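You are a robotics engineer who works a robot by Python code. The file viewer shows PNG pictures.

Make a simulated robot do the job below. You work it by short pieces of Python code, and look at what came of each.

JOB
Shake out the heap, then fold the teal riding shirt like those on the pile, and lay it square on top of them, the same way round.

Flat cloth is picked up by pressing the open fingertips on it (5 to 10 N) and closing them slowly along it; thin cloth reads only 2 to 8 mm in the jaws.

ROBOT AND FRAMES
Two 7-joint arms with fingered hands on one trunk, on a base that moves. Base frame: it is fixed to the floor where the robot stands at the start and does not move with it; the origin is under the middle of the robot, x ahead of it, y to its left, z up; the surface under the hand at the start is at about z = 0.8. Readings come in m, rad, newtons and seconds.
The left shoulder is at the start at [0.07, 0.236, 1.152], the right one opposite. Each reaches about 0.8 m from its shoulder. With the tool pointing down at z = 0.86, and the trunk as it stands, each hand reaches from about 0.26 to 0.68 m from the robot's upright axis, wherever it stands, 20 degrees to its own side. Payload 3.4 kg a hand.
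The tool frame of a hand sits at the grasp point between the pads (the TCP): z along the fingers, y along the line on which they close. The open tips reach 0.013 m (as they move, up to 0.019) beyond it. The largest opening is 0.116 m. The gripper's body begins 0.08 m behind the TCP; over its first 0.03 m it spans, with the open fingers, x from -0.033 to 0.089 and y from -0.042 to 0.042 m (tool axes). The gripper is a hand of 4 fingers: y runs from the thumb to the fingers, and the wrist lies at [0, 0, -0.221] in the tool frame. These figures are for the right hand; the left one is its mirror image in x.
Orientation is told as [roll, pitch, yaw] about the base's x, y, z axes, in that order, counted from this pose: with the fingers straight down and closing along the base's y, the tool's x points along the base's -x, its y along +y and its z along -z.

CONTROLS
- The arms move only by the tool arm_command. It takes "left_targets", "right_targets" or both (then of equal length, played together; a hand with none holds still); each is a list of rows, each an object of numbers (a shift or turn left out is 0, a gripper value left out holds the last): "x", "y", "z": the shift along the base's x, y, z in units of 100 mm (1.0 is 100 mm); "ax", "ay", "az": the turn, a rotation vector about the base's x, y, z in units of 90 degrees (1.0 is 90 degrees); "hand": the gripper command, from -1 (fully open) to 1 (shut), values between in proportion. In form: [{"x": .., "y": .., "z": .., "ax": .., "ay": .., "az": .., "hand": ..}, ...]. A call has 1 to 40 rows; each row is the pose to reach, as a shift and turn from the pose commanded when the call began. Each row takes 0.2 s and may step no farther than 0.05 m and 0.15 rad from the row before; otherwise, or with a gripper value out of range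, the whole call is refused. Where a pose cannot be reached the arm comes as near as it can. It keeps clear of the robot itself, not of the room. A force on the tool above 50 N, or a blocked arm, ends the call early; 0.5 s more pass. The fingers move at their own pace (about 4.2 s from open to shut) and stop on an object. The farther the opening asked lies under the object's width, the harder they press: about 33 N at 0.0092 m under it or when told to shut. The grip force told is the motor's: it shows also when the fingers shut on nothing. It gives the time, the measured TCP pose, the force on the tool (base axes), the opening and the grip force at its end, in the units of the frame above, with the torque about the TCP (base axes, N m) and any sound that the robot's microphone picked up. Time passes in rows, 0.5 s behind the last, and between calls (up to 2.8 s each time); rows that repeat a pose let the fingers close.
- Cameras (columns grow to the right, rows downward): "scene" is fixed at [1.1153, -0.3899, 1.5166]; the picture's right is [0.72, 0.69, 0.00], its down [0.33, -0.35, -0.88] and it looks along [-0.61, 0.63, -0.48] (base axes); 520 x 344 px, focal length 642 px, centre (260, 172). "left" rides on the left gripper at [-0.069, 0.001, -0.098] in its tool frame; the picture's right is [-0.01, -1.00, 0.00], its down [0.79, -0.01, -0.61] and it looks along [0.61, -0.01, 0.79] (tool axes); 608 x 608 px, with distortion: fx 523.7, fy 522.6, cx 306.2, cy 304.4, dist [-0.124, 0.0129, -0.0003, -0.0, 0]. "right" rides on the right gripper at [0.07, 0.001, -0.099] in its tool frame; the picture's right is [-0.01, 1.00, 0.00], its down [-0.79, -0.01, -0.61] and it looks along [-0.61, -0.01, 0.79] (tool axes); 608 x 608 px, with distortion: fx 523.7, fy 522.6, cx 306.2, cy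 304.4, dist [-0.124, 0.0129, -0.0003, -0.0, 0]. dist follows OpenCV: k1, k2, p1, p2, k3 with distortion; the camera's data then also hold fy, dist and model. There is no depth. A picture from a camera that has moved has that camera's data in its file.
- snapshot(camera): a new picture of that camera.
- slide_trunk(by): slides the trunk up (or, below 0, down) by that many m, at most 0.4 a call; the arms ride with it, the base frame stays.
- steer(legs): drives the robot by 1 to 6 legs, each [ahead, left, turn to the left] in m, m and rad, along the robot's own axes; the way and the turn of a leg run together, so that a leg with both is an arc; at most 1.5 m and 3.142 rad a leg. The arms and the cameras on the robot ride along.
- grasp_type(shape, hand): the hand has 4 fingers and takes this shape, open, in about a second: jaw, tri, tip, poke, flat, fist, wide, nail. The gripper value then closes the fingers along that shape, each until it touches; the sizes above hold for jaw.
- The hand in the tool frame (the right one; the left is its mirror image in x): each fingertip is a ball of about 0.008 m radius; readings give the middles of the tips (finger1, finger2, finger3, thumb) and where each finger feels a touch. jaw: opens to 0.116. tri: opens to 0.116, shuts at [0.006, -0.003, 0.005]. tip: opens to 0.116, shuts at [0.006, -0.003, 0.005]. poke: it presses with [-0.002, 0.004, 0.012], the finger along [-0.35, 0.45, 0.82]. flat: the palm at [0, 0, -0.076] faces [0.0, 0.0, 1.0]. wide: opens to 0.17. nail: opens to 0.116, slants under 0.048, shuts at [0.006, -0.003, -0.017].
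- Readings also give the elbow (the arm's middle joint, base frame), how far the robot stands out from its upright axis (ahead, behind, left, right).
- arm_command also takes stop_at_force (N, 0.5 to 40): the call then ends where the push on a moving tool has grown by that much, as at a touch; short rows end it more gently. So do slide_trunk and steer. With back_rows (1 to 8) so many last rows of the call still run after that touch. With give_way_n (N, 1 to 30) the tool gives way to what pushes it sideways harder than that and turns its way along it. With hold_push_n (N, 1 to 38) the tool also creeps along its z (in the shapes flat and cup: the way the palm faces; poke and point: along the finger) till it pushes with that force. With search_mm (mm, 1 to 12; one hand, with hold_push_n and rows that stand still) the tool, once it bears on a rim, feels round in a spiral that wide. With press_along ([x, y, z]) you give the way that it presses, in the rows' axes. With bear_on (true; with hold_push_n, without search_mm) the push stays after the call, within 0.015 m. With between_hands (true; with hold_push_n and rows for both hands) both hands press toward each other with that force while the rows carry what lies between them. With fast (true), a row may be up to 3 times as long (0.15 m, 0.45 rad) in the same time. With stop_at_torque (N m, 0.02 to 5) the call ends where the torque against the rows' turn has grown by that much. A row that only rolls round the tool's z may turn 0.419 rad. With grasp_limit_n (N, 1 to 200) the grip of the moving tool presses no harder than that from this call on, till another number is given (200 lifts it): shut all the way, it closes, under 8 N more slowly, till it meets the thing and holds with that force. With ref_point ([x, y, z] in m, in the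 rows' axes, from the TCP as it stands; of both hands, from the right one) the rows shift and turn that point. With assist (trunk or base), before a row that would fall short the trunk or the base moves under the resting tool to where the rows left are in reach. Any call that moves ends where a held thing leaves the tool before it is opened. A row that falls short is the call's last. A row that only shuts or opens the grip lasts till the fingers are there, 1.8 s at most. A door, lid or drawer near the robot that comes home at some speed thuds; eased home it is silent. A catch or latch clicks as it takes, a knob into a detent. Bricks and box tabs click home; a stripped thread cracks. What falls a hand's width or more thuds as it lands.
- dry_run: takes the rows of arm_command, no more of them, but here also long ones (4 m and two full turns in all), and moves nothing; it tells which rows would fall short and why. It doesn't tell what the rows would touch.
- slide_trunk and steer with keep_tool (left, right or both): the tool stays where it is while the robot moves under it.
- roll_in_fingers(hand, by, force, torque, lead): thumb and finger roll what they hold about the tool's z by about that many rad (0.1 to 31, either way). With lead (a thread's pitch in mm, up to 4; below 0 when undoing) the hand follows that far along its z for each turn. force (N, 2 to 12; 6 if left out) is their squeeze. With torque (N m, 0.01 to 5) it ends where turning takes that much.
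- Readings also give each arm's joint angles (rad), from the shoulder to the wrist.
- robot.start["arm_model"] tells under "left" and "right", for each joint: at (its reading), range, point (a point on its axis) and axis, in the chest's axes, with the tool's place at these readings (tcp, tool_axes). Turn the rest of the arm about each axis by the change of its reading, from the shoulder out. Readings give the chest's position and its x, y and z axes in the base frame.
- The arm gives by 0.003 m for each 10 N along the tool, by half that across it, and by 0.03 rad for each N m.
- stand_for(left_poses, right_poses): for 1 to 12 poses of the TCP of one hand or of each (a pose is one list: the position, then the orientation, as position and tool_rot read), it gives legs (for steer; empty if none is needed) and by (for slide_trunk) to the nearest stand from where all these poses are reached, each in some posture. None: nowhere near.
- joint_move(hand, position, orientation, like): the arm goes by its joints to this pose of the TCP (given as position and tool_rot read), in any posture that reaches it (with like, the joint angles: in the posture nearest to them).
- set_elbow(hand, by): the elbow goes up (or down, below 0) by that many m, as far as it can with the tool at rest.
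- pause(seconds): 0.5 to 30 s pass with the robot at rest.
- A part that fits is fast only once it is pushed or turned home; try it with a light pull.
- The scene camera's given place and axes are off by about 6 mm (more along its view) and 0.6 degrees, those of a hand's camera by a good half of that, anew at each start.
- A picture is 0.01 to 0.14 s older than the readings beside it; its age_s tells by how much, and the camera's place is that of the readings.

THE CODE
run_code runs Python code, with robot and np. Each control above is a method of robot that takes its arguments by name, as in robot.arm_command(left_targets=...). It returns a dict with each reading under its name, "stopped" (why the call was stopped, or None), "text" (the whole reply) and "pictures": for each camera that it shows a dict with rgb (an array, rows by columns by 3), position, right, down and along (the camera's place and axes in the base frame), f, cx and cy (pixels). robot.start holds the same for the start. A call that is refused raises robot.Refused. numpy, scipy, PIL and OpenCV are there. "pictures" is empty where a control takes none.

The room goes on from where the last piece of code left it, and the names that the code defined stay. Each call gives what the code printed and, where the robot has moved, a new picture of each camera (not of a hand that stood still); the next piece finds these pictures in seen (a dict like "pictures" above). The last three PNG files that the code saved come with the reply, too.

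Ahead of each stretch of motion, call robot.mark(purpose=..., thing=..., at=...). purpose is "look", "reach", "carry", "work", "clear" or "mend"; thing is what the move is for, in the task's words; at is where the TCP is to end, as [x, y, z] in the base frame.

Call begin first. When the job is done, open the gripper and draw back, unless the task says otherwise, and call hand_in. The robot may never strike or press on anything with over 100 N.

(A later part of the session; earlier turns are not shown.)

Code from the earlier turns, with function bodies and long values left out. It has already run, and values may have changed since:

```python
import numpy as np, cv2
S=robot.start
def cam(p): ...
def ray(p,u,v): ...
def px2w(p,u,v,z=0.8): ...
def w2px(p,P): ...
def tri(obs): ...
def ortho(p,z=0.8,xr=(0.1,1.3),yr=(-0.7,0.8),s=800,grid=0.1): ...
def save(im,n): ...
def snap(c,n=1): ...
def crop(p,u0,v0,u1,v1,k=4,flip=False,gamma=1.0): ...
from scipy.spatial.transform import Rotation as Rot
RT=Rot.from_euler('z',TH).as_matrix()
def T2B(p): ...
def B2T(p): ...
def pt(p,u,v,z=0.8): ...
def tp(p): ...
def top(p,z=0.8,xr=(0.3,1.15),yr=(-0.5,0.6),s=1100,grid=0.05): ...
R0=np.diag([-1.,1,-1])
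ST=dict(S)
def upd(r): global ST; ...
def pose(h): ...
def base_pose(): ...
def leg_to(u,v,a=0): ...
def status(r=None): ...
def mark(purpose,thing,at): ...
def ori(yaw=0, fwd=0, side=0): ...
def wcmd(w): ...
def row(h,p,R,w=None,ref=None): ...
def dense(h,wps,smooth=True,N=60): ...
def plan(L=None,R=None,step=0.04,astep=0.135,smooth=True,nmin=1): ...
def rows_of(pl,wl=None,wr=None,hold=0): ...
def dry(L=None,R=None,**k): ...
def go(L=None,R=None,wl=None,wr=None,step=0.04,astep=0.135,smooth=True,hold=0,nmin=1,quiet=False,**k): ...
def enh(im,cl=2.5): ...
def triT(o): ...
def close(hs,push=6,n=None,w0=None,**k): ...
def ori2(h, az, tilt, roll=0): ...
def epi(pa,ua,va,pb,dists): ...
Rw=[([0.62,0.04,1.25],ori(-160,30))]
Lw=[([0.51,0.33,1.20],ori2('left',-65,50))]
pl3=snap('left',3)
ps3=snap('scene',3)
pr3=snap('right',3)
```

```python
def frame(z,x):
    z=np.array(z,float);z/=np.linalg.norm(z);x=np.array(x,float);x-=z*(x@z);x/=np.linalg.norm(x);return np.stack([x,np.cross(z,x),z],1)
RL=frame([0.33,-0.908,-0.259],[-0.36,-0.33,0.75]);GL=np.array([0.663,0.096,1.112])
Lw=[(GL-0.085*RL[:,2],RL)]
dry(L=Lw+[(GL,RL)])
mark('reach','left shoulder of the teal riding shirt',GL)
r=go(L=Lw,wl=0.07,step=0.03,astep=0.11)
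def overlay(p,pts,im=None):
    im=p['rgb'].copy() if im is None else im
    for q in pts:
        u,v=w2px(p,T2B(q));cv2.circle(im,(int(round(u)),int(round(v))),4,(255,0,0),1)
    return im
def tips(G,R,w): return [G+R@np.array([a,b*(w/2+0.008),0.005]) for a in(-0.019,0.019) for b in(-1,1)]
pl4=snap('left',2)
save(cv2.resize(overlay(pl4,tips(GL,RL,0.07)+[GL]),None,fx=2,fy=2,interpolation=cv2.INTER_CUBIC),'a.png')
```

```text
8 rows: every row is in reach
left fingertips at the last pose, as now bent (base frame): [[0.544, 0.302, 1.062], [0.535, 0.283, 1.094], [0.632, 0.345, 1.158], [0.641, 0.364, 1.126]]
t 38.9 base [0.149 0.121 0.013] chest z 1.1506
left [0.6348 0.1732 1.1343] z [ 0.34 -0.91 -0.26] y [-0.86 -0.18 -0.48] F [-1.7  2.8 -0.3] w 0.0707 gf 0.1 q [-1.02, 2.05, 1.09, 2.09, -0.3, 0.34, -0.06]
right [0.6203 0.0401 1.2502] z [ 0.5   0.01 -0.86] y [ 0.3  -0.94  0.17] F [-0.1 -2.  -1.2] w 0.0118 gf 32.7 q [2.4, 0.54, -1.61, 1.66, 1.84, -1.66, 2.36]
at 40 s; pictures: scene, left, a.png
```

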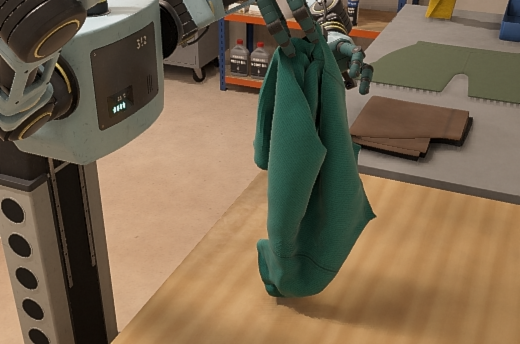

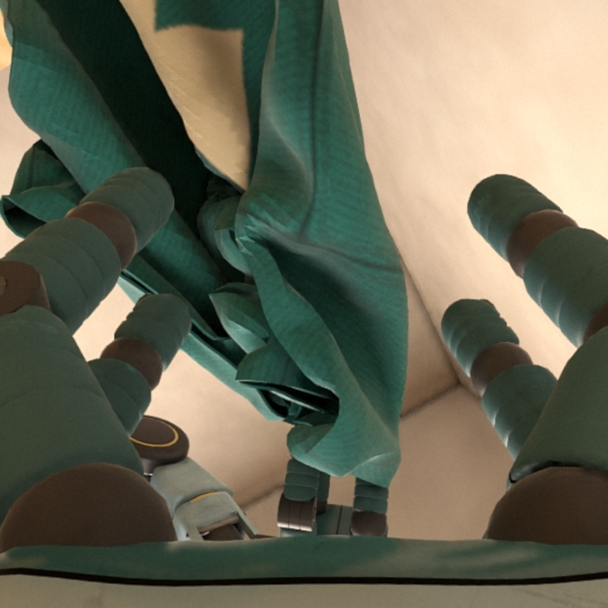

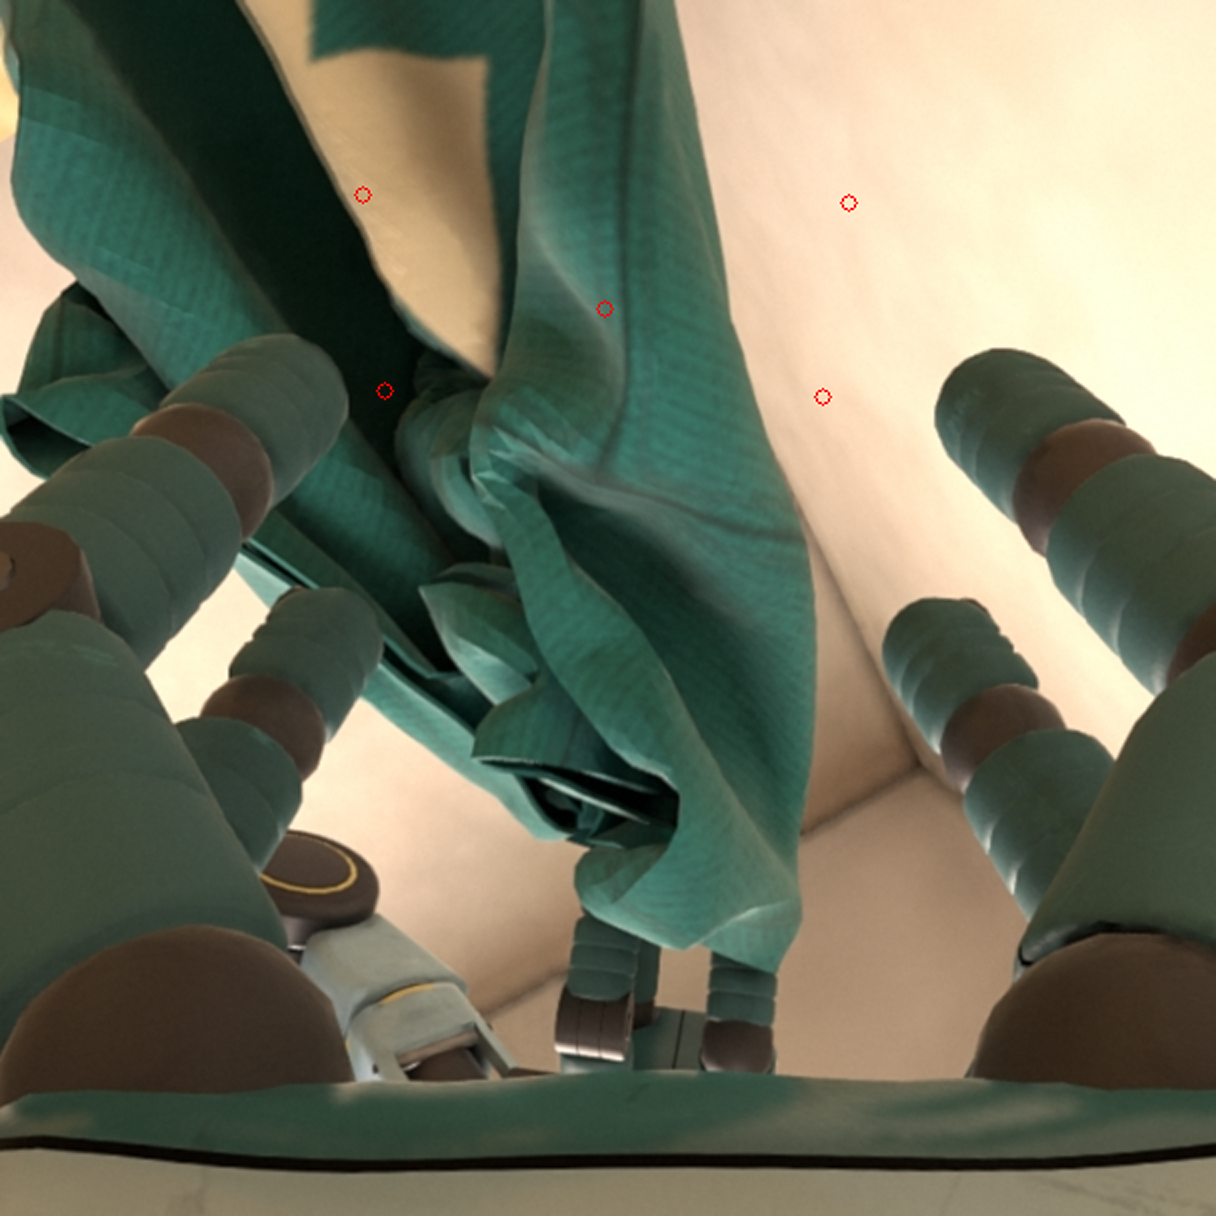

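```python
X,e=triT([(pl3,345,222),(pl4,300,242)]);print(X,e,RL.T@(X-GL))
X,e=triT([(pl3,308,215),(pl4,238,236)]);print(X,e,RL.T@(X-GL))
X,e=triT([(pl3,371,268),(pl4,402,272)]);print(X,e,RL.T@(X-GL))
X,e=triT([(pl3,342,145),(pl4,243,29)]);print(X,e,RL.T@(X-GL))
X,e=triT([(pl3,267,243),(pl4,210,293)]);print(X,e,RL.T@(X-GL))
```

```text
[0.6439 0.1147 1.1346] [0.0018 0.0018] [ 0.01929237  0.00212973 -0.02912952]
[0.6268 0.0879 1.126 ] [0.0017 0.0017] [ 0.02915999  0.02557836 -0.00821537]
[0.672  0.1061 1.1654] [0.0024 0.0024] [ 0.03710921 -0.0354457  -0.02002694]
[0.6708 0.061  1.0565] [0.0021 0.0021] [-0.0360156   0.0263734   0.04871766]
[0.6036 0.0626 1.145 ] [0.0013 0.0013] [0.06390224 0.04055467 0.00217772]
at 40 s; pictures: none, as the robot has not moved
```

```python
GL2=GL-0.004*RL[:,2]+0.003*RL[:,0]
mark('reach','left shoulder of the teal riding shirt',GL2)
r=go(L=[(GL2,RL)],step=0.025,quiet=True)
r=close('left',push=None,n=9)
```

```text
t 46.5 base [0.149 0.121 0.013] chest z 1.1515
left [0.6612 0.0986 1.1148] z [ 0.33 -0.91 -0.26] y [-0.86 -0.17 -0.49] F [-2.3  2.2  0.2] w 0.0112 gf 32.8 q [-1.13, 2.34, 1.14, 1.95, -0.07, 0.18, -0.26]
right [0.6206 0.0396 1.25  ] z [ 0.5   0.   -0.87] y [ 0.3  -0.94  0.17] F [-0.1 -1.8 -1.6] w 0.0118 gf 33.0 q [2.4, 0.55, -1.61, 1.67, 1.84, -1.66, 2.36]
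at 47 s; pictures: scene, left
```

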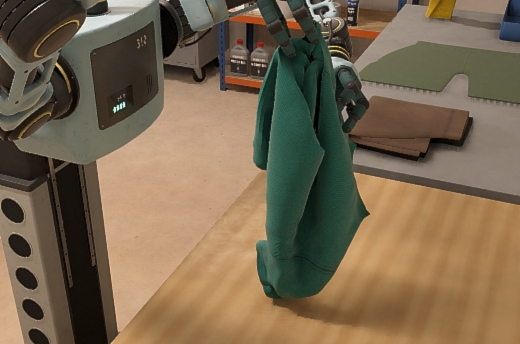

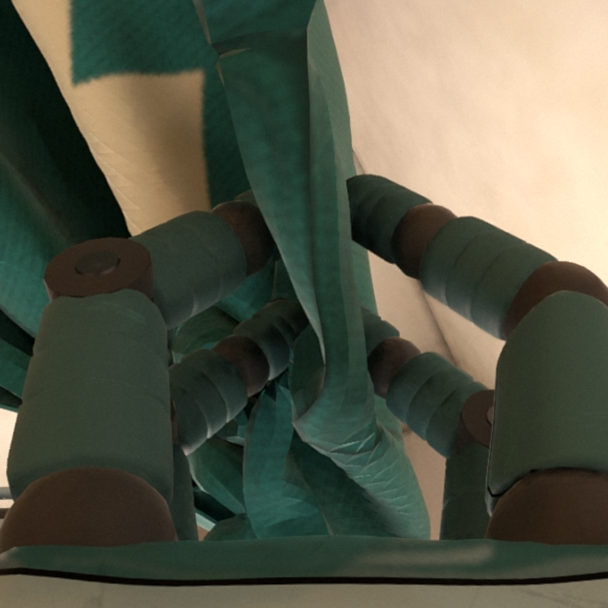

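```python
def oriy(yaw,az,tilt):
    a=np.radians(az)
    return Rot.from_rotvec(np.radians(tilt)*np.array([np.sin(a),-np.cos(a),0])).as_matrix()@Rot.from_euler('z',yaw,degrees=True).as_matrix()@R0
Lw=[([0.655,0.13,1.15],oriy(60,-65,72)),([0.64,0.17,1.30],oriy(-15,-45,62)),([0.63,0.18,1.41],oriy(-90,-25,55))]
Rw=[([0.58,-0.07,1.28],oriy(-110,10,30)),([0.53,-0.17,1.22],oriy(-20,40,35)),([0.51,-0.20,1.15],oriy(68,68,48))]
r=dry(L=Lw,R=Rw)
```

```text
29 rows: left hand would fall short: row 28, 29 (row 28: joint 2 at its end (1 is at the shoulder); short by 0.008 m and 6.144 rad; another posture of the arm reaches the last pose; with assist the robot looks for a place from which the rows are in reach)
right hand would fall short: row 25, 26, 27, 28, 29 (row 25: joint 5, 7 at its end (1 is at the shoulder); short by 0.001 m and 1.1 rad; another posture of the arm reaches the last pose; with assist the robot looks for a place from which the rows are in reach)
left fingertips at the last pose, as now bent (base frame): [[0.531, 0.378, 1.419], [0.527, 0.414, 1.408], [0.518, 0.408, 1.396], [0.523, 0.373, 1.407]]
right fingertips at the last pose, as now bent (base frame): [[0.541, -0.016, 1.136], [0.539, 0.011, 1.163], [0.555, 0.01, 1.163], [0.556, -0.014, 1.136]]
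at 47 s; pictures: scene
```

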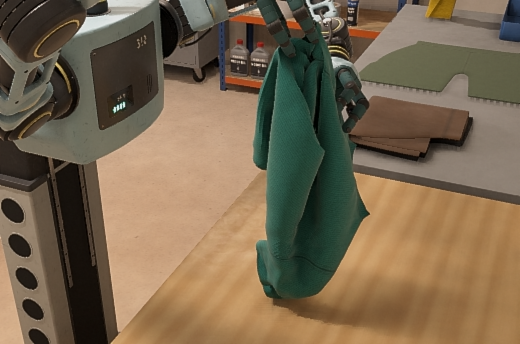

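```python
AM=S['arm_model']
def fk(h,q,full=False):
    m=AM[h];R=np.eye(3);t=np.zeros(3);pts=[];axs=[]
    for i in range(7):
        a=np.array(m['axis'][i]);a=a/np.linalg.norm(a);p=np.array(m['point'][i])
        pts.append(R@p+t);axs.append(R@a)
        Ri=Rot.from_rotvec(a*(q[i]-m['at'][i])).as_matrix()
        t=t+R@(p-Ri@p);R=R@Ri
    P=R@np.array(m['tcp'])+t;Rt=R@np.array(m['tool_axes']).T
    return (P,Rt,np.array(pts),np.array(axs)) if full else (P,Rt)
def chest(): return B2T(ST['chest position']),RT.T@np.array(ST['chest axes']).T
for h in('left','right'):
    c,Rc=chest();P,Rr=fk(h,ST[h+'_joint angles']);print(np.round(c+Rc@P-pose(h)[0],4),Rot.from_matrix(Rc@Rr@pose(h)[1].T).magnitude())
LIM=np.array(AM['left']['range'])
def ik(h,p,R,q0,ch=None,it=60,cen=0.0):
    c,Rc=ch or chest();p=Rc.T@(np.array(p)-c);R=Rc.T@R;q=np.array(q0,float)
    for k in range(it):
        P,Rr,pts,axs=fk(h,q,True)
        e=np.r_[p-P,0.3*Rot.from_matrix(R@Rr.T).as_rotvec()]
        if np.linalg.norm(e)<3e-4 and (cen==0 or k>it//2):break
        J=np.vstack([np.cross(axs,P-pts).T,0.3*axs.T]);Ji=J.T@np.linalg.inv(J@J.T+1e-4*np.eye(6))
        dq=Ji@e
        if cen:
            x=(q-LIM.mean(1))/(LIM[:,1]-LIM[:,0])*2;dq+=(np.eye(7)-Ji@J)@(-cen*x**5)
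        dq*=min(1,0.4/np.abs(dq).max());q=np.clip(q+dq,LIM[:,0],LIM[:,1])
    return q,np.linalg.norm(e)
def sols(h,p,R,ch=None,n=14):
    rng=np.random.default_rng(0);out=[]
    for i in range(n):
        q,e=ik(h,p,R,LIM[:,0]+(LIM[:,1]-LIM[:,0])*rng.uniform(.15,.85,7),ch,cen=0.3)
        if e<3e-3 and not any(np.abs(q-o).max()<0.4 for o in out):out.append(q)
    c,Rc=ch or chest()
    for q in out: print('  ',np.round(q,2),'margin %.2f'%np.minimum(q-LIM[:,0],LIM[:,1]-q).min(),'elbow',np.round(c+Rc@fk(h,q,True)[2][3],2))
    return out
print('L');sols('left',*Lw[-1]);print('R');sols('right',*Rw[-1])
print('R grasp');sols('right',[0.62,0.08,1.1],oriy(85,85,70))
print('R hang');sols('right',[0.6,-0.02,1.38],oriy(90,20,50))
print('L hang');sols('left',[0.6,0.28,1.38],oriy(-90,-20,50))
print('R lay');sols('right',[0.86,-0.0,0.83],oriy(90,0,45))
print('L lay');sols('left',[0.86,0.3,0.83],oriy(-90,0,45));
```

```text
[-0.0028 -0.002   0.0011] 0.0020747266764979872
[-0.0027 -0.002   0.0011] 0.0048442898935770855
L
   [ 2.5   0.54 -1.46  1.46  1.79 -1.4   1.08] margin 0.47 elbow [0.37 0.48 1.35]
   [ 2.34  0.51 -1.23  1.46 -1.51  1.53 -2.04] margin 0.48 elbow [0.39 0.47 1.33]
   [ 2.11  0.39 -0.9   1.46  1.37 -1.74  1.09] margin 0.27 elbow [0.43 0.45 1.3 ]
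R
   [ 1.61  1.85 -1.12  2.   -0.7   1.49  0.72] margin 0.51 elbow [ 0.18 -0.38  1.16]
   [ 2.72 -0.19  2.03  2.    1.02  1.83 -0.92] margin 0.17 elbow [ 0.35 -0.08  1.4 ]
   [-0.1   1.23  0.87  2.    2.18 -1.76 -2.17] margin 0.25 elbow [ 0.24 -0.38  1.08]
   [-0.34  1.28  1.04  2.   -0.91  1.69  0.92] margin 0.31 elbow [ 0.22 -0.38  1.09]
   [ 0.85  2.12 -0.62  2.   -0.37  1.3   0.41] margin 0.45 elbow [ 0.15 -0.35  1.25]
   [ 1.75  1.83 -1.23  2.    2.42 -1.51 -2.39] margin 0.45 elbow [ 0.18 -0.38  1.15]
R grasp
   [ 1.6   1.08 -1.53  1.92 -0.58  0.74  0.51] margin 0.59 elbow [ 0.38 -0.34  1.16]
   [ 0.68  0.55 -0.3   1.92  1.72 -1.36 -2.18] margin 0.59 elbow [ 0.4  -0.24  0.98]
   [ 0.93  0.89 -0.71  1.92 -1.09  1.02  0.84] margin 0.59 elbow [ 0.39 -0.31  1.06]
   [-0.77  2.27  0.66  1.92  0.29  0.68 -0.15] margin 0.29 elbow [ 0.37 -0.31  1.27]
   [ 0.96  0.91 -0.75  1.92  2.08 -1.   -2.32] margin 0.59 elbow [ 0.39 -0.31  1.06]
R hang
   [ 2.42  0.8  -1.32  1.67 -1.38  1.63  1.03] margin 0.38 elbow [ 0.36 -0.29  1.31]
   [-0.19  2.38  1.13  1.67 -1.01  1.3   0.9 ] margin 0.19 elbow [ 0.28 -0.28  1.36]
   [ 2.33  0.78 -1.21  1.67  1.71 -1.68 -2.11] margin 0.33 elbow [ 0.37 -0.28  1.31]
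   [-0.34  2.34  1.33  1.67  2.01 -1.39 -2.19] margin 0.22 elbow [ 0.3  -0.29  1.35]
L hang
   [ 2.36  0.8  -1.25  1.66 -1.4   1.64 -2.14] margin 0.36 elbow [0.36 0.54 1.31]
   [ 2.29  0.78 -1.17  1.66  1.69 -1.69  1.01] margin 0.32 elbow [0.37 0.54 1.3 ]
   [-0.32  2.34  1.28  1.66  2.05 -1.36  0.91] margin 0.22 elbow [0.29 0.54 1.35]
R lay
   [ 0.63 -0.28  0.05  1.13  2.8   0.98  0.1 ] margin 0.06 elbow [ 0.4  -0.03  0.96]
   [ 1.01  0.35 -1.17  1.13  0.42 -0.95 -2.23] margin 0.75 elbow [ 0.46 -0.18  1.02]
   [ 1.2   0.39 -1.51  1.13 -2.55  0.87  1.1 ] margin 0.32 elbow [ 0.47 -0.19  1.06]
L lay
   [ 0.66  0.06 -0.32  1.16  0.03 -1.02  0.3 ] margin 0.46 elbow [0.41 0.37 0.95]
   [ 1.33  0.47 -1.72  1.16 -2.41  0.74 -2.01] margin 0.45 elbow [0.47 0.46 1.09]
   [ 0.95  0.41 -1.04  1.15  0.44 -0.92  0.78] margin 0.81 elbow [0.44 0.45 1.01]
at 47 s; pictures: none, as the robot has not moved
```

```python
def jpath(h,q0,q1,n=9):
    c,Rc=chest()
    for s in np.linspace(0,1,n):
        P,Rr,pts,_=fk(h,np.array(q0)*(1-s)+np.array(q1)*s,True);print('   ',np.round(c+Rc@P,2),'z',np.round(Rc@Rr[:,2],2),'elbow',np.round(c+Rc@pts[3],2))
qL=np.array(ST['left_joint angles'])
pm=[0.60,0.19,1.34];Rm=oriy(55,-55,65)
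qm,e=ik('left',pm,Rm,qL,cen=0.2);print(np.round(qm,2),e)
for qf in sols('left',[0.60,0.22,1.41],oriy(-90,-30,55)):
    print(np.round(qf,2));jpath('left',qm,qf)
qR=np.array(ST['right_joint angles'])
qm2,e=ik('right',[0.58,-0.12,1.27],oriy(-140,5,30),qR,cen=0.2);print(np.round(qm2,2),e)
jpath('right',qm2,[1.61,1.85,-1.12,2.,-0.7,1.49,0.72])
```

```text
[-0.21  2.28  0.91  1.88 -0.51  0.69  0.15] 3.190157631944186e-05
   [ 2.5   0.71 -1.42  1.58  1.88 -1.42  1.07] margin 0.46 elbow [0.35 0.52 1.34]
   [ 2.32  0.67 -1.16  1.58 -1.41  1.55 -2.04] margin 0.45 elbow [0.38 0.51 1.32]
   [-0.4   2.43  1.41  1.58  2.07 -1.27  1.01] margin 0.13 elbow [0.31 0.52 1.36]
[ 2.5   0.71 -1.42  1.58  1.88 -1.42  1.07]
    [0.6  0.19 1.34] z [ 0.52 -0.74 -0.42] elbow [0.28 0.56 1.34]
    [0.6  0.3  1.48] z [ 0.67 -0.73  0.1 ] elbow [0.22 0.59 1.3 ]
    [0.57 0.45 1.57] z [ 0.7  -0.46  0.55] elbow [0.2  0.62 1.25]
    [0.57 0.58 1.58] z [ 0.7  -0.1   0.71] elbow [0.21 0.63 1.2 ]
    [0.62 0.63 1.54] z [0.79 0.1  0.61] elbow [0.25 0.63 1.17]
    [0.68 0.57 1.5 ] z [ 0.92 -0.    0.39] elbow [0.31 0.62 1.17]
    [0.71 0.44 1.48] z [ 0.95 -0.28  0.12] elbow [0.35 0.6  1.21]
    [0.67 0.3  1.45] z [ 0.85 -0.48 -0.22] elbow [0.37 0.56 1.27]
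    [0.6  0.22 1.41] z [ 0.71 -0.41 -0.57] elbow [0.35 0.52 1.34]
[ 2.32  0.67 -1.16  1.58 -1.41  1.55 -2.04]
    [0.6  0.19 1.34] z [ 0.52 -0.74 -0.42] elbow [0.28 0.56 1.34]
    [0.61 0.32 1.39] z [ 0.7  -0.64 -0.31] elbow [0.22 0.59 1.3 ]
    [0.59 0.42 1.4 ] z [ 0.79 -0.58 -0.21] elbow [0.2  0.62 1.25]
    [0.59 0.47 1.39] z [ 0.8  -0.58 -0.15] elbow [0.22 0.63 1.2 ]
    [0.6  0.47 1.38] z [ 0.75 -0.64 -0.14] elbow [0.26 0.63 1.16]
    [0.62 0.42 1.37] z [ 0.67 -0.71 -0.19] elbow [0.31 0.62 1.16]
    [0.63 0.35 1.38] z [ 0.6  -0.73 -0.32] elbow [0.36 0.59 1.19]
    [0.62 0.27 1.39] z [ 0.6  -0.64 -0.48] elbow [0.39 0.56 1.25]
    [0.6  0.22 1.41] z [ 0.71 -0.41 -0.57] elbow [0.38 0.51 1.32]
[-0.4   2.43  1.41  1.58  2.07 -1.27  1.01]
    [0.6  0.19 1.34] z [ 0.52 -0.74 -0.42] elbow [0.28 0.56 1.34]
    [0.59 0.16 1.42] z [ 0.49 -0.87 -0.12] elbow [0.28 0.55 1.34]
    [0.59 0.15 1.5 ] z [ 0.51 -0.84  0.17] elbow [0.28 0.55 1.35]
    [0.61 0.18 1.56] z [ 0.6  -0.71  0.37] elbow [0.29 0.54 1.35]
    [0.63 0.21 1.58] z [ 0.74 -0.53  0.41] elbow [0.29 0.54 1.35]
    [0.65 0.24 1.56] z [ 0.88 -0.39  0.29] elbow [0.3  0.53 1.35]
    [0.66 0.25 1.52] z [ 0.95 -0.32  0.04] elbow [0.3  0.53 1.35]
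    [0.65 0.24 1.46] z [ 0.9  -0.34 -0.28] elbow [0.31 0.52 1.36]
    [0.6  0.22 1.41] z [ 0.71 -0.41 -0.57] elbow [0.31 0.52 1.36]
[ 2.39  1.03 -1.47  1.84  1.85 -1.84  1.75] 5.274303772631462e-05
    [ 0.58 -0.12  1.27] z [ 0.5   0.04 -0.87] elbow [ 0.34 -0.33  1.27]
    [ 0.67 -0.14  1.32] z [ 0.83  0.13 -0.54] elbow [ 0.33 -0.35  1.25]
    [ 0.71 -0.17  1.39] z [ 0.98  0.14 -0.11] elbow [ 0.32 -0.36  1.22]
    [ 0.7  -0.19  1.46] z [0.94 0.17 0.3 ] elbow [ 0.3  -0.37  1.2 ]
    [ 0.66 -0.19  1.49] z [0.77 0.33 0.55] elbow [ 0.28 -0.38  1.18]
    [ 0.62 -0.16  1.47] z [0.6  0.59 0.54] elbow [ 0.26 -0.38  1.17]
    [ 0.59 -0.13  1.39] z [0.49 0.83 0.27] elbow [ 0.23 -0.39  1.16]
    [ 0.56 -0.14  1.27] z [ 0.42  0.89 -0.2 ] elbow [ 0.2  -0.38  1.16]
    [ 0.51 -0.2   1.15] z [ 0.28  0.69 -0.67] elbow [ 0.18 -0.38  1.16]
at 47 s; pictures: none, as the robot has not moved
```

```python
c,Rc=chest()
def jdev(h,q0,q1):
    P=np.array([c+Rc@fk(h,q0*(1-s)+q1*s)[0] for s in np.linspace(0,1,13)])
    return np.linalg.norm(np.diff(P,axis=0),axis=1).sum(),P[:,1].max(),P[:,2].max()
res=[]
for p0 in([0.60,0.20,1.22],[0.57,0.25,1.25],[0.55,0.28,1.28],[0.56,0.22,1.18]):
  for az0,t0 in((-60,75),(-50,90)):
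    q0,e=ik('left',p0,oriy(70,az0,t0),qL,cen=0.1)
    if e>2e-3:continue
    for p1 in([0.57,0.22,1.40],[0.60,0.27,1.40],[0.56,0.3,1.40]):
      for az1,t1 in((-20,60),(-35,75),(-10,80)):
        for seed in([2.5,0.9,-1.4,1.8,1.8,-1.4,0.7],[1.8,1.0,-0.7,1.8,1.2,-1.4,0.7]):
          q1,e=ik('left',p1,oriy(-120,az1,t1),seed)
          if e<2e-3: res.append((*jdev('left',q0,q1),p0,az0,t0,p1,az1,t1,np.round(q0,2),np.round(q1,2)))
res.sort(key=lambda a:a[0])
for a in res[:8]:print(np.round(a[:3],2),*a[3:])
```

```text
[0.3  0.36 1.46] [0.55, 0.28, 1.28] -50 90 [0.56, 0.3, 1.4] -10 80 [ 1.01  1.9  -0.5   2.48 -0.28  0.24 -0.22] [ 2.61  1.1  -1.44  2.2   1.42 -1.35  0.7 ]
[0.31 0.36 1.43] [0.57, 0.25, 1.25] -50 90 [0.56, 0.3, 1.4] -10 80 [ 0.55  1.85 -0.17  2.5  -0.18  0.05 -0.41] [ 2.61  1.1  -1.44  2.2   1.42 -1.35  0.7 ]
[0.31 0.35 1.45] [0.55, 0.28, 1.28] -50 90 [0.6, 0.27, 1.4] -10 80 [ 1.01  1.9  -0.5   2.48 -0.28  0.24 -0.22] [ 2.56  0.97 -1.5   2.11  1.31 -1.29  0.76]
[0.31 0.35 1.42] [0.57, 0.25, 1.25] -50 90 [0.6, 0.27, 1.4] -10 80 [ 0.55  1.85 -0.17  2.5  -0.18  0.05 -0.41] [ 2.56  0.97 -1.5   2.11  1.31 -1.29  0.76]
[0.34 0.33 1.47] [0.55, 0.28, 1.28] -50 90 [0.57, 0.22, 1.4] -10 80 [ 1.01  1.9  -0.5   2.48 -0.28  0.24 -0.22] [ 2.63  0.82 -1.5   2.12  1.34 -1.37  0.91]
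[0.35 0.39 1.41] [0.57, 0.25, 1.25] -50 90 [0.56, 0.3, 1.4] -35 75 [ 0.55  1.85 -0.17  2.5  -0.18  0.05 -0.41] [ 2.4   1.25 -1.3   2.04  1.86 -1.11  0.56]
[0.35 0.37 1.47] [0.55, 0.28, 1.28] -50 90 [0.56, 0.3, 1.4] -10 80 [ 1.01  1.9  -0.5   2.48 -0.28  0.24 -0.22] [ 1.98  0.93 -0.75  2.2   1.21 -1.68  0.62]
[0.35 0.34 1.43] [0.57, 0.25, 1.25] -50 90 [0.57, 0.22, 1.4] -10 80 [ 0.55  1.85 -0.17  2.5  -0.18  0.05 -0.41] [ 2.63  0.82 -1.5   2.12  1.34 -1.37  0.91]
at 47 s; pictures: none, as the robot has not moved
```

```python
Lw=[([0.655,0.115,1.125],oriy(78,-68,76)),([0.615,0.185,1.19],oriy(70,-58,82)),([0.58,0.24,1.27],oriy(55,-48,86))]
Rw=[([0.57,-0.06,1.28],oriy(-150,15,40)),([0.54,-0.14,1.24],oriy(-140,35,60)),([0.52,-0.16,1.19],oriy(-130,50,80))]
r=dry(L=Lw,R=Rw)
q=qR
for w in Rw: q,e=ik('right',*w,q,cen=0.1);print(np.round(q,2),e)
```

```text
10 rows: every row is in reach
left fingertips at the last pose, as now bent (base frame): [[0.464, 0.447, 1.261], [0.448, 0.412, 1.266], [0.451, 0.415, 1.282], [0.467, 0.448, 1.275]]
right fingertips at the last pose, as now bent (base frame): [[0.549, 0.039, 1.209], [0.551, 0.034, 1.171], [0.535, 0.038, 1.171], [0.536, 0.045, 1.208]]
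[ 2.36  1.02 -1.37  1.99  1.83 -1.68  2.12] 2.113924869396732e-05
[ 2.05  1.76 -1.18  2.3   2.05 -1.21  1.59] 1.815502270702314e-05
[ 2.23  2.18 -1.69  2.35  2.43 -0.97  0.89] 3.1312718627884136e-05
at 47 s; pictures: scene
```

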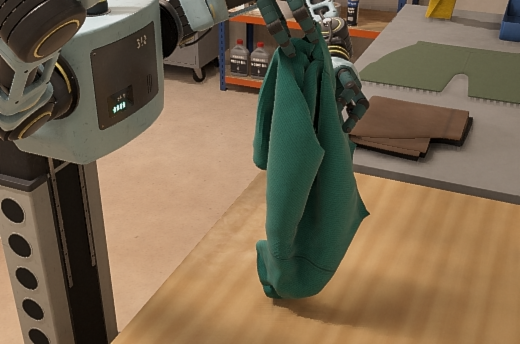

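```python
Rw=[([0.58,-0.06,1.28],oriy(-150,15,40)),([0.56,-0.13,1.25],oriy(-140,38,58)),([0.555,-0.14,1.22],oriy(-130,52,72))]
mark('clear','let go of the sleeve of the teal riding shirt',pose('right')[0])
r=upd(robot.arm_command(right_targets=[{'hand':wcmd(0.045)}]))
status(r)
mark('work','lift the teal riding shirt by its shoulder',[0.58,0.24,1.27])
r=go(L=Lw,R=Rw,wr=0.08,step=0.03,astep=0.11)
```

```text
t 47.7 base [0.149 0.121 0.013] chest z 1.1515
left [0.6612 0.0986 1.1146] z [ 0.33 -0.91 -0.26] y [-0.86 -0.17 -0.49] F [-2.4  2.   0. ] w 0.0112 gf 33.1 q [-1.13, 2.34, 1.14, 1.95, -0.07, 0.18, -0.26]
right [0.6206 0.0396 1.2503] z [ 0.5   0.   -0.86] y [ 0.3  -0.94  0.17] F [ 0.1 -2.  -0.1] w 0.0467 gf 0.0 q [2.4, 0.55, -1.61, 1.67, 1.84, -1.66, 2.36]
t 51.7 base [0.149 0.121 0.013] chest z 1.1503
left [0.5793 0.2393 1.2703] z [ 0.67 -0.74 -0.07] y [-0.22 -0.1  -0.97] F [-3.1  2.9 -2.4] w 0.0112 gf 32.8 q [0.33, 2.02, 0.16, 2.44, -0.35, 0.06, -0.34]
right [ 0.5541 -0.1401  1.2205] z [ 0.58  0.75 -0.31] y [ 0.78 -0.62 -0.03] F [-1.  -2.8  1.1] w 0.0794 gf 0.0 q [2.28, 1.88, -1.65, 2.2, 2.34, -1.03, 1.13]
at 52 s; pictures: scene, right, left
```

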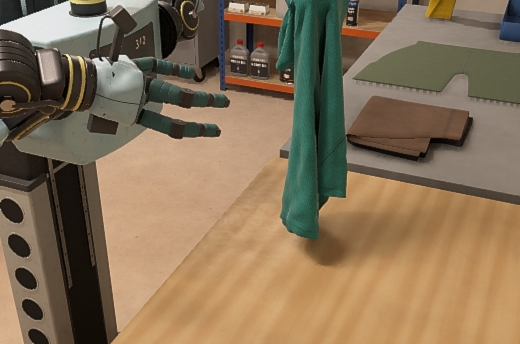

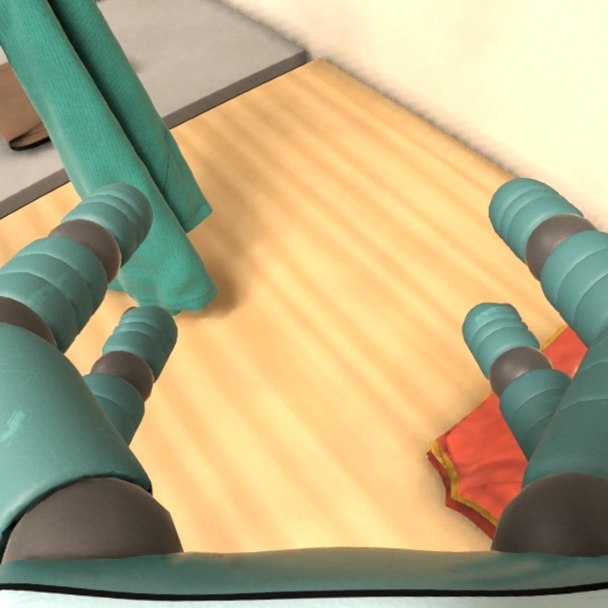

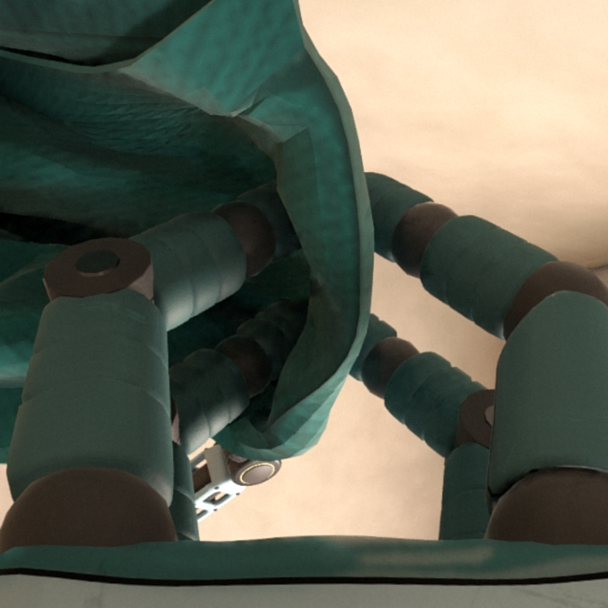

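```python
def basepose(p,R): return T2B(p).tolist(),Rot.from_matrix(RT@R@R0.T).as_euler('xyz').tolist()
qL=np.array(ST['left_joint angles'])
pT=[0.60,0.24,1.37];RTg=oriy(-115,-20,62)
q1,e=ik('left',pT,RTg,[2.3,0.95,-1.25,1.9,1.6,-1.45,0.7]);print(np.round(q1,2),e);jpath('left',qL,q1)
```

```text
[ 2.32  0.84 -1.26  1.9   1.57 -1.44  0.76] 1.6610259500938484e-05
    [0.58 0.24 1.27] z [ 0.67 -0.74 -0.07] elbow [0.2  0.6  1.28]
    [0.6  0.31 1.37] z [ 0.76 -0.59  0.27] elbow [0.19 0.62 1.23]
    [0.61 0.38 1.43] z [ 0.81 -0.36  0.47] elbow [0.21 0.63 1.2 ]
    [0.62 0.43 1.44] z [ 0.85 -0.17  0.49] elbow [0.24 0.63 1.17]
    [0.65 0.44 1.44] z [ 0.91 -0.1   0.39] elbow [0.27 0.63 1.16]
    [0.66 0.41 1.43] z [ 0.96 -0.15  0.22] elbow [0.31 0.62 1.17]
    [0.66 0.35 1.41] z [ 0.96 -0.26  0.01] elbow [0.34 0.6  1.2 ]
    [0.64 0.29 1.39] z [ 0.91 -0.34 -0.23] elbow [0.36 0.58 1.25]
    [0.6  0.24 1.37] z [ 0.83 -0.3  -0.47] elbow [0.36 0.55 1.3 ]
at 52 s; pictures: none, as the robot has not moved
```

```python
Lw=[([0.575,0.26,1.31],oriy(100,-30,88)),([0.585,0.26,1.35],oriy(170,-15,76)),(pT,oriy(245,-20,62))]
r=dry(L=Lw,astep=0.12)
q=qL.copy()
for i,(p,R) in enumerate(plan(L=Lw,astep=0.12)['left']):
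    q,e=ik('left',p,R,q,cen=0.05,it=20)
    if i%3==0:print(np.round(q,2),round(e,4))
print(np.round(q,2))
```

```text
26 rows: every row is in reach
left fingertips at the last pose, as now bent (base frame): [[0.477, 0.421, 1.372], [0.48, 0.458, 1.377], [0.473, 0.459, 1.364], [0.471, 0.422, 1.357]]
[ 0.41  2.08  0.09  2.46 -0.29  0.   -0.26] 0.0
[ 0.54  2.33  0.09  2.51  0.02 -0.14 -0.03] 0.0
[ 0.58  2.53  0.18  2.49  0.44 -0.16  0.1 ] 0.0
[ 0.53  2.51  0.33  2.41  1.37 -0.29 -0.42] 0.0
[ 0.3   2.32  0.63  2.29  1.6  -0.67 -0.4 ] 0.0
[ 0.14  2.29  0.82  2.19  1.69 -0.85 -0.17] 0.0
[ 0.01  2.29  0.96  2.1   1.76 -0.95  0.08] 0.0
[-0.09  2.31  1.06  2.    1.83 -1.03  0.34] 0.0
[-0.18  2.32  1.14  1.92  1.89 -1.07  0.6 ] 0.0
[-0.21  2.32  1.17  1.9   1.9  -1.08  0.69]
at 55 s; pictures: scene
```

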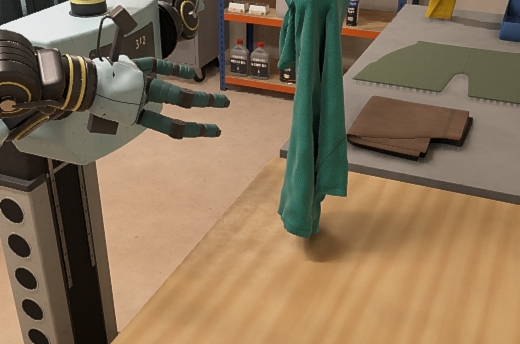

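```python
mark('work','lift and turn the teal riding shirt',pT)
bp,bo=basepose(pT,RTg)
r=upd(robot.joint_move(hand='left',position=bp,orientation=bo,like=[float(a) for a in q1]));status(r)
```

```text
Traceback (most recent call last):
  File "code37", line 4, in <module>
    r=upd(robot.joint_move(hand='left',position=bp,orientation=bo,like=[float(a) for a in q1]));status(r)
          ~~~~~~~~~~~~~~~~^^^^^^^^^^^^^^^^^^^^^^^^^^^^^^^^^^^^^^^^^^^^^^^^^^^^^^^^^^^^^^^^^^^^
Refused: it found no way there; nothing moved
at 56 s; pictures: scene
```

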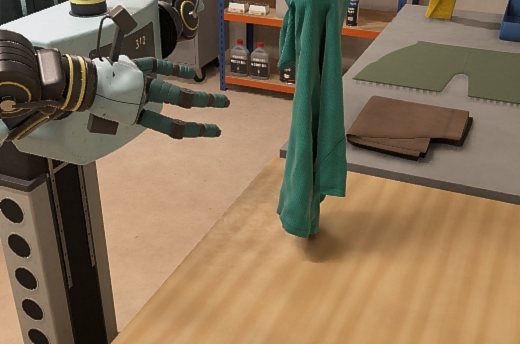

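```python
def jdev2(h,q0,q1):
    P=np.array([c+Rc@fk(h,q0*(1-s)+q1*s)[0] for s in np.linspace(0,1,13)]);d=P[-1]-P[0]
    t=np.clip((P-P[0])@d/(d@d),0,1);return np.linalg.norm(P-P[0]-t[:,None]*d,axis=1).max(),P[:,2].min()
c,Rc=chest();res=[]
for p1 in([0.57,0.26,1.35],[0.60,0.28,1.35],[0.57,0.3,1.35]):
  for az1,t1 in((-20,62),(-30,70),(-10,70)):
    for seed in([2.3,0.95,-1.25,1.9,1.6,-1.45,0.7],[1.7,1.0,-0.6,2.0,1.2,-1.5,0.7]):
      q1,e=ik('left',p1,oriy(-115,az1,t1),seed)
      if e<2e-3: res.append((*jdev2('left',qL,q1),p1,az1,t1,np.round(q1,2)))
res.sort(key=lambda a:a[0])
for a in res[:10]:print(np.round(a[:2],3),*a[2:])
```

```text
[0.154 1.272] [0.57, 0.3, 1.35] -30 70 [ 2.19  1.26 -1.14  2.15  1.72 -1.2   0.68]
[0.155 1.272] [0.57, 0.3, 1.35] -10 70 [ 2.35  1.08 -1.25  2.2   1.45 -1.48  0.76]
[0.164 1.272] [0.6, 0.28, 1.35] -30 70 [ 2.16  1.15 -1.19  2.08  1.63 -1.17  0.71]
[0.165 1.272] [0.6, 0.28, 1.35] -10 70 [ 2.32  0.99 -1.3   2.13  1.37 -1.44  0.78]
[0.168 1.272] [0.57, 0.3, 1.35] -30 70 [ 1.63  1.03 -0.49  2.15  1.53 -1.49  0.7 ]
[0.174 1.272] [0.57, 0.26, 1.35] -30 70 [ 2.21  1.13 -1.17  2.16  1.64 -1.21  0.82]
[0.175 1.272] [0.57, 0.3, 1.35] -10 70 [ 1.85  0.89 -0.69  2.2   1.26 -1.78  0.69]
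[0.178 1.272] [0.57, 0.3, 1.35] -20 62 [ 2.3   1.09 -1.2   2.06  1.67 -1.46  0.68]
[0.178 1.272] [0.57, 0.26, 1.35] -10 70 [ 2.38  0.94 -1.28  2.18  1.42 -1.5   0.87]
[0.185 1.272] [0.6, 0.28, 1.35] -30 70 [ 1.64  0.93 -0.57  2.08  1.42 -1.48  0.69]
at 56 s; pictures: none, as the robot has not moved
```

```python
pT=[0.60,0.28,1.35];RTg=oriy(-115,-30,70)
mark('work','lift and turn the teal riding shirt',pT)
bp,bo=basepose(pT,RTg)
r=upd(robot.joint_move(hand='left',position=bp,orientation=bo,like=[2.16,1.15,-1.19,2.08,1.63,-1.17,0.71]));status(r)
```

```text
Traceback (most recent call last):
  File "code39", line 5, in <module>
    r=upd(robot.joint_move(hand='left',position=bp,orientation=bo,like=[2.16,1.15,-1.19,2.08,1.63,-1.17,0.71]));status(r)
          ~~~~~~~~~~~~~~~~^^^^^^^^^^^^^^^^^^^^^^^^^^^^^^^^^^^^^^^^^^^^^^^^^^^^^^^^^^^^^^^^^^^^^^^^^^^^^^^^^^^^
Refused: it found no way there; nothing moved
at 56 s; pictures: scene
```

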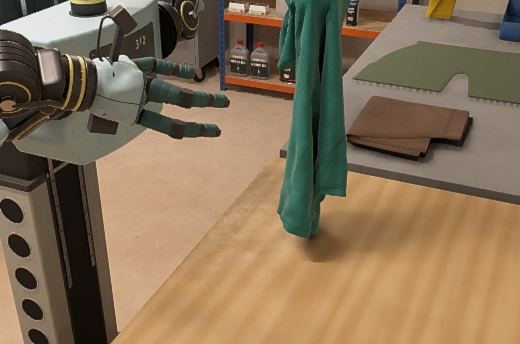

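```python
mark('work','lift and turn the teal riding shirt',pose('left')[0])
r=upd(robot.set_elbow(hand='left',by=-0.16));status(r);print(ST['left_elbow'])
```

```text
t 58.9 base [0.149 0.121 0.013] chest z 1.1507
left [0.5795 0.24   1.2697] z [ 0.67 -0.74 -0.07] y [-0.21 -0.09 -0.97] F [-2.7  3.4 -1.7] w 0.0112 gf 33.2 q [-0.47, 1.67, 1.03, 2.44, -1.51, 0.38, 0.64]
right [ 0.5541 -0.1391  1.2199] z [ 0.58  0.75 -0.31] y [ 0.78 -0.62 -0.03] F [-1.2 -3.7  0.7] w 0.0794 gf 0.1 q [2.27, 1.88, -1.65, 2.21, 2.34, -1.03, 1.13]
[0.009, 0.682, 1.191]
at 59 s; pictures: scene
```

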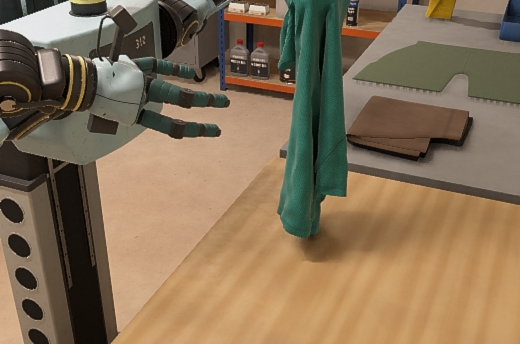

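```python
c,Rc=chest()
def selfmo(h,q,sgn,n=60,ds=0.08):
    q=np.array(q,float);P0_,R0_=fk(h,q);last=None;out=[]
    for k in range(n):
        P,Rr,pts,axs=fk(h,q,True);J=np.vstack([np.cross(axs,P-pts).T,0.3*axs.T])
        nv=np.linalg.svd(J)[2][-1]
        if last is None: nv=nv*np.sign(nv[0])*sgn
        else: nv=nv*np.sign(nv@last)
        last=nv;q,e=ik(h,c+Rc@P0_,Rc@R0_,q+ds*nv,it=5)
        if k%5==0:print(np.round(q,2),np.round(c+Rc@fk(h,q,True)[2][3],3),round(e,4))
qL=np.array(ST['left_joint angles'])
selfmo('left',qL,1,n=70);print();selfmo('left',qL,-1,n=25)
```

```text
[-0.41  1.68  0.97  2.44 -1.51  0.38  0.64] [0.251 0.631 1.193] 0.0001
[-0.14  1.71  0.68  2.44 -1.48  0.34  0.63] [0.244 0.63  1.203] 0.0002
[ 0.12  1.78  0.41  2.44 -1.41  0.26  0.6 ] [0.233 0.626 1.222] 0.0
[ 0.27  1.9   0.23  2.44 -1.2   0.15  0.45] [0.217 0.618 1.25 ] 0.0
[ 0.31  1.96  0.18  2.44 -0.92  0.09  0.19] [0.208 0.611 1.265] 0.0
[ 0.33  2.    0.16  2.44 -0.63  0.07 -0.08] [0.205 0.608 1.272] 0.0
[ 0.33  2.02  0.15  2.44 -0.34  0.06 -0.36] [0.202 0.605 1.276] 0.0
[ 0.34  2.04  0.14  2.44 -0.05  0.06 -0.64] [0.2   0.603 1.28 ] 0.0002
[ 0.34  2.05  0.13  2.44  0.23  0.06 -0.92] [0.198 0.601 1.284] 0.0001
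[ 0.35  2.07  0.12  2.44  0.52  0.07 -1.19] [0.196 0.598 1.288] 0.0
[ 0.36  2.1   0.11  2.44  0.81  0.08 -1.47] [0.193 0.595 1.294] 0.0
[ 0.37  2.15  0.09  2.44  1.1   0.12 -1.74] [0.188 0.588 1.304] 0.0
[ 0.38  2.28  0.04  2.44  1.37  0.23 -1.96] [0.176 0.567 1.328] 0.0
[ 0.38  2.52 -0.02  2.44  1.55  0.46 -2.03] [0.159 0.519 1.369] 0.0

[-0.52  1.67  1.08  2.44 -1.51  0.39  0.64] [0.253 0.631 1.19 ] 0.0001
[-0.8   1.66  1.37  2.44 -1.53  0.41  0.65] [0.256 0.631 1.184] 0.0003
[-1.08  1.66  1.65  2.44 -1.54  0.44  0.65] [0.26  0.631 1.178] 0.0003
[-1.15  1.66  1.74  2.44 -1.55  0.44  0.65] [0.261 0.631 1.177] 0.0136
[-1.15  1.66  1.73  2.44 -1.55  0.44  0.65] [0.261 0.631 1.177] 0.0038
at 59 s; pictures: none, as the robot has not moved
```

```python
p,R=pose('left')
pA=p+[0.01,0.02,0.06]
qA,e=ik('left',pA,R,[2.06,1.48,-1.49,2.44,-1.54,0.44,0.65]);print(np.round(qA,2),e,jdev2('left',qL,qA))
qB,e=ik('left',pT,RTg,[2.16,1.15,-1.19,2.08,1.63,-1.17,0.71]);print(np.round(qB,2),e,jdev2('left',qL,qB))
qC,e=ik('left',pT,RTg,[2.16,1.15,-1.19,2.08,-1.5,1.17,-2.43]);print(np.round(qC,2),e,jdev2('left',qL,qC))
RD=oriy(-30,-45,75)
qD,e=ik('left',pT,RD,[2.16,1.15,-1.19,2.08,-1.5,1.0,-1.0]);print(np.round(qD,2),e,jdev2('left',qL,qD))
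```

```text
[ 2.14  1.41 -1.42  2.24 -1.25  0.56  0.44] 2.3431813961877878e-06 (np.float64(0.038346734118213946), np.float64(1.2712338577561781))
[ 2.16  1.15 -1.19  2.08  1.63 -1.17  0.71] 1.1626132243768784e-05 (np.float64(0.18201959371271761), np.float64(1.2712338577561781))
[ 2.16  1.15 -1.19  2.08 -1.51  1.17 -2.44] 1.780194328700835e-05 (np.float64(0.06320402181243513), np.float64(1.2712338577561781))
[ 2.05  1.27 -1.17  2.04 -1.22  0.93 -1.09] 0.00019067799947508228 (np.float64(0.057119689296799475), np.float64(1.2712338577561781))
at 59 s; pictures: none, as the robot has not moved
```

```python
mark('work','lift and turn the teal riding shirt',pT)
try:
    bp,bo=basepose(pT,RTg)
    r=upd(robot.joint_move(hand='left',position=bp,orientation=bo,like=[float(a) for a in qC]));status(r)
except robot.Refused as ex:
    print('C refused',ex)
    bp,bo=basepose(pA,pose('left')[1])
    r=upd(robot.joint_move(hand='left',position=bp,orientation=bo,like=[float(a) for a in qA]));status(r)
```

```text
C refused it found no way there; nothing moved
Traceback (most recent call last):
  File "code43", line 9, in <module>
    r=upd(robot.joint_move(hand='left',position=bp,orientation=bo,like=[float(a) for a in qA]));status(r)
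          ~~~~~~~~~~~~~~~~^^^^^^^^^^^^^^^^^^^^^^^^^^^^^^^^^^^^^^^^^^^^^^^^^^^^^^^^^^^^^^^^^^^^
Refused: it found no way there; nothing moved
at 59 s; pictures: scene
```

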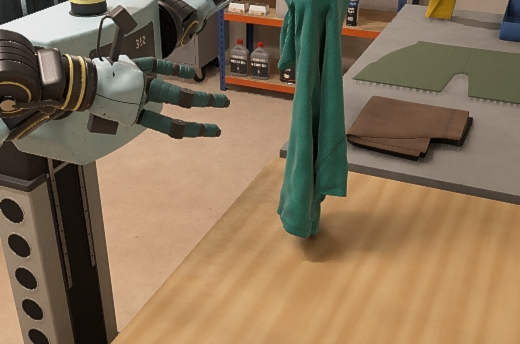

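```python
P,Rr,pts,axs=fk('left',qL,True);print(np.round(c+pts@Rc.T,3))
q=qL.copy();q[1]=np.pi/2;E0=c+Rc@fk('left',q,True)[2][3];print('E0',E0)
p,R=pose('left')
for d in([-0.015,0.025,0],[-0.02,0.035,0],[-0.025,0.045,0]):
    q,e=ik('left',p+d,R,[0.0,1.5,0.5,2.44,-1.5,0.4,0.64]);print(d,np.round(q,2),e)
    q,e=ik('left',p+d,R,qL);print('  from here',np.round(q,2),e)
dry(L=[([0.59,0.26,1.33],oriy(-30,-40,75)),([0.6,0.28,1.35],oriy(-90,-10,60)),([0.55,0.28,1.2],oriy(-90,0,45)),([0.8,0.3,0.84],oriy(-90,0,40))],step=0.06,astep=0.2)
```

```text
[[0.219 0.294 1.151]
 [0.218 0.361 1.151]
 [0.221 0.443 1.159]
 [0.252 0.631 1.192]
 [0.321 0.569 1.231]
 [0.429 0.402 1.287]
 [0.465 0.361 1.283]]
E0 [0.23929345 0.63469244 1.16711014]
[-0.015, 0.025, 0] [ 0.05  1.49  0.56  2.46 -1.36  0.52  0.44] 0.0001278522852350463
  from here [-0.45  1.52  1.05  2.46 -1.32  0.48  0.42] 0.00012345814971160104
[-0.02, 0.035, 0] [ 0.05  1.41  0.59  2.46 -1.34  0.6   0.39] 4.241409546217006e-06
  from here [-0.44  1.47  1.06  2.46 -1.27  0.52  0.35] 8.463895904406766e-07
[-0.025, 0.045, 0] [ 0.05  1.34  0.62  2.46 -1.32  0.67  0.35] 7.764727696727563e-06
  from here [-0.44  1.42  1.07  2.46 -1.22  0.57  0.3 ] 4.5835155243475506e-06
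26 rows: left hand would fall short: row 25, 26 (row 25: joint 1, 2 at its end (1 is at the shoulder); short by 0.016 m and 0.0 rad; another posture of the arm reaches the last pose; with assist the robot looks for a place from which the rows are in reach)
left fingertips at the last pose, as now bent (base frame): [[0.651, 0.551, 0.843], [0.639, 0.587, 0.843], [0.629, 0.583, 0.834], [0.64, 0.547, 0.831]]
at 59 s; pictures: scene
```

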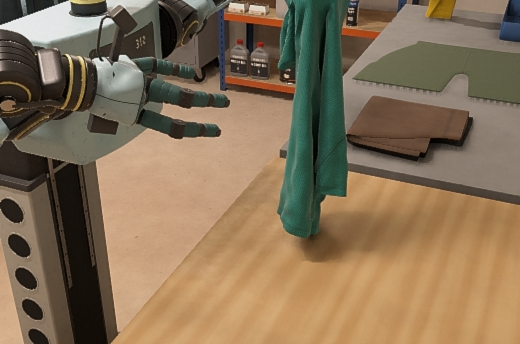

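```python
mark('work','lift and turn the teal riding shirt',p+[-0.025,0.045,0])
r=go(L=[(p+[-0.025,0.045,0],oriy(35,-48,86))],step=0.03)
if ST['left_joint angles'][1]<1.55:
    r=upd(robot.set_elbow(hand='left',by=-0.09));status(r);print(ST['left_elbow'])
```

```text
t 60.2 base [0.149 0.121 0.013] chest z 1.1507
left [0.5544 0.2845 1.2698] z [ 0.66 -0.74 -0.07] y [ 0.04  0.14 -0.99] F [-3.3  3.1 -2.2] w 0.0112 gf 33.8 q [-0.4, 1.42, 1.05, 2.47, -1.22, 0.57, -0.04]
right [ 0.5542 -0.139   1.2202] z [ 0.58  0.75 -0.31] y [ 0.78 -0.62 -0.03] F [-1.2 -3.1  0.6] w 0.0794 gf 0.0 q [2.27, 1.88, -1.65, 2.21, 2.34, -1.03, 1.13]
t 62.1 base [0.149 0.121 0.013] chest z 1.152
left [0.5538 0.2847 1.2706] z [ 0.66 -0.75 -0.07] y [ 0.04  0.13 -0.99] F [-3.2  3.4 -1.5] w 0.0112 gf 33.1 q [0.46, 1.04, 0.32, 2.47, -1.51, 0.97, 0.08]
right [ 0.5535 -0.1393  1.2203] z [ 0.58  0.75 -0.31] y [ 0.78 -0.62 -0.03] F [-1.3 -3.2  0.7] w 0.0794 gf 0.1 q [2.27, 1.88, -1.65, 2.21, 2.34, -1.03, 1.13]
[0.062, 0.671, 1.047]
at 62 s; pictures: scene, left
```

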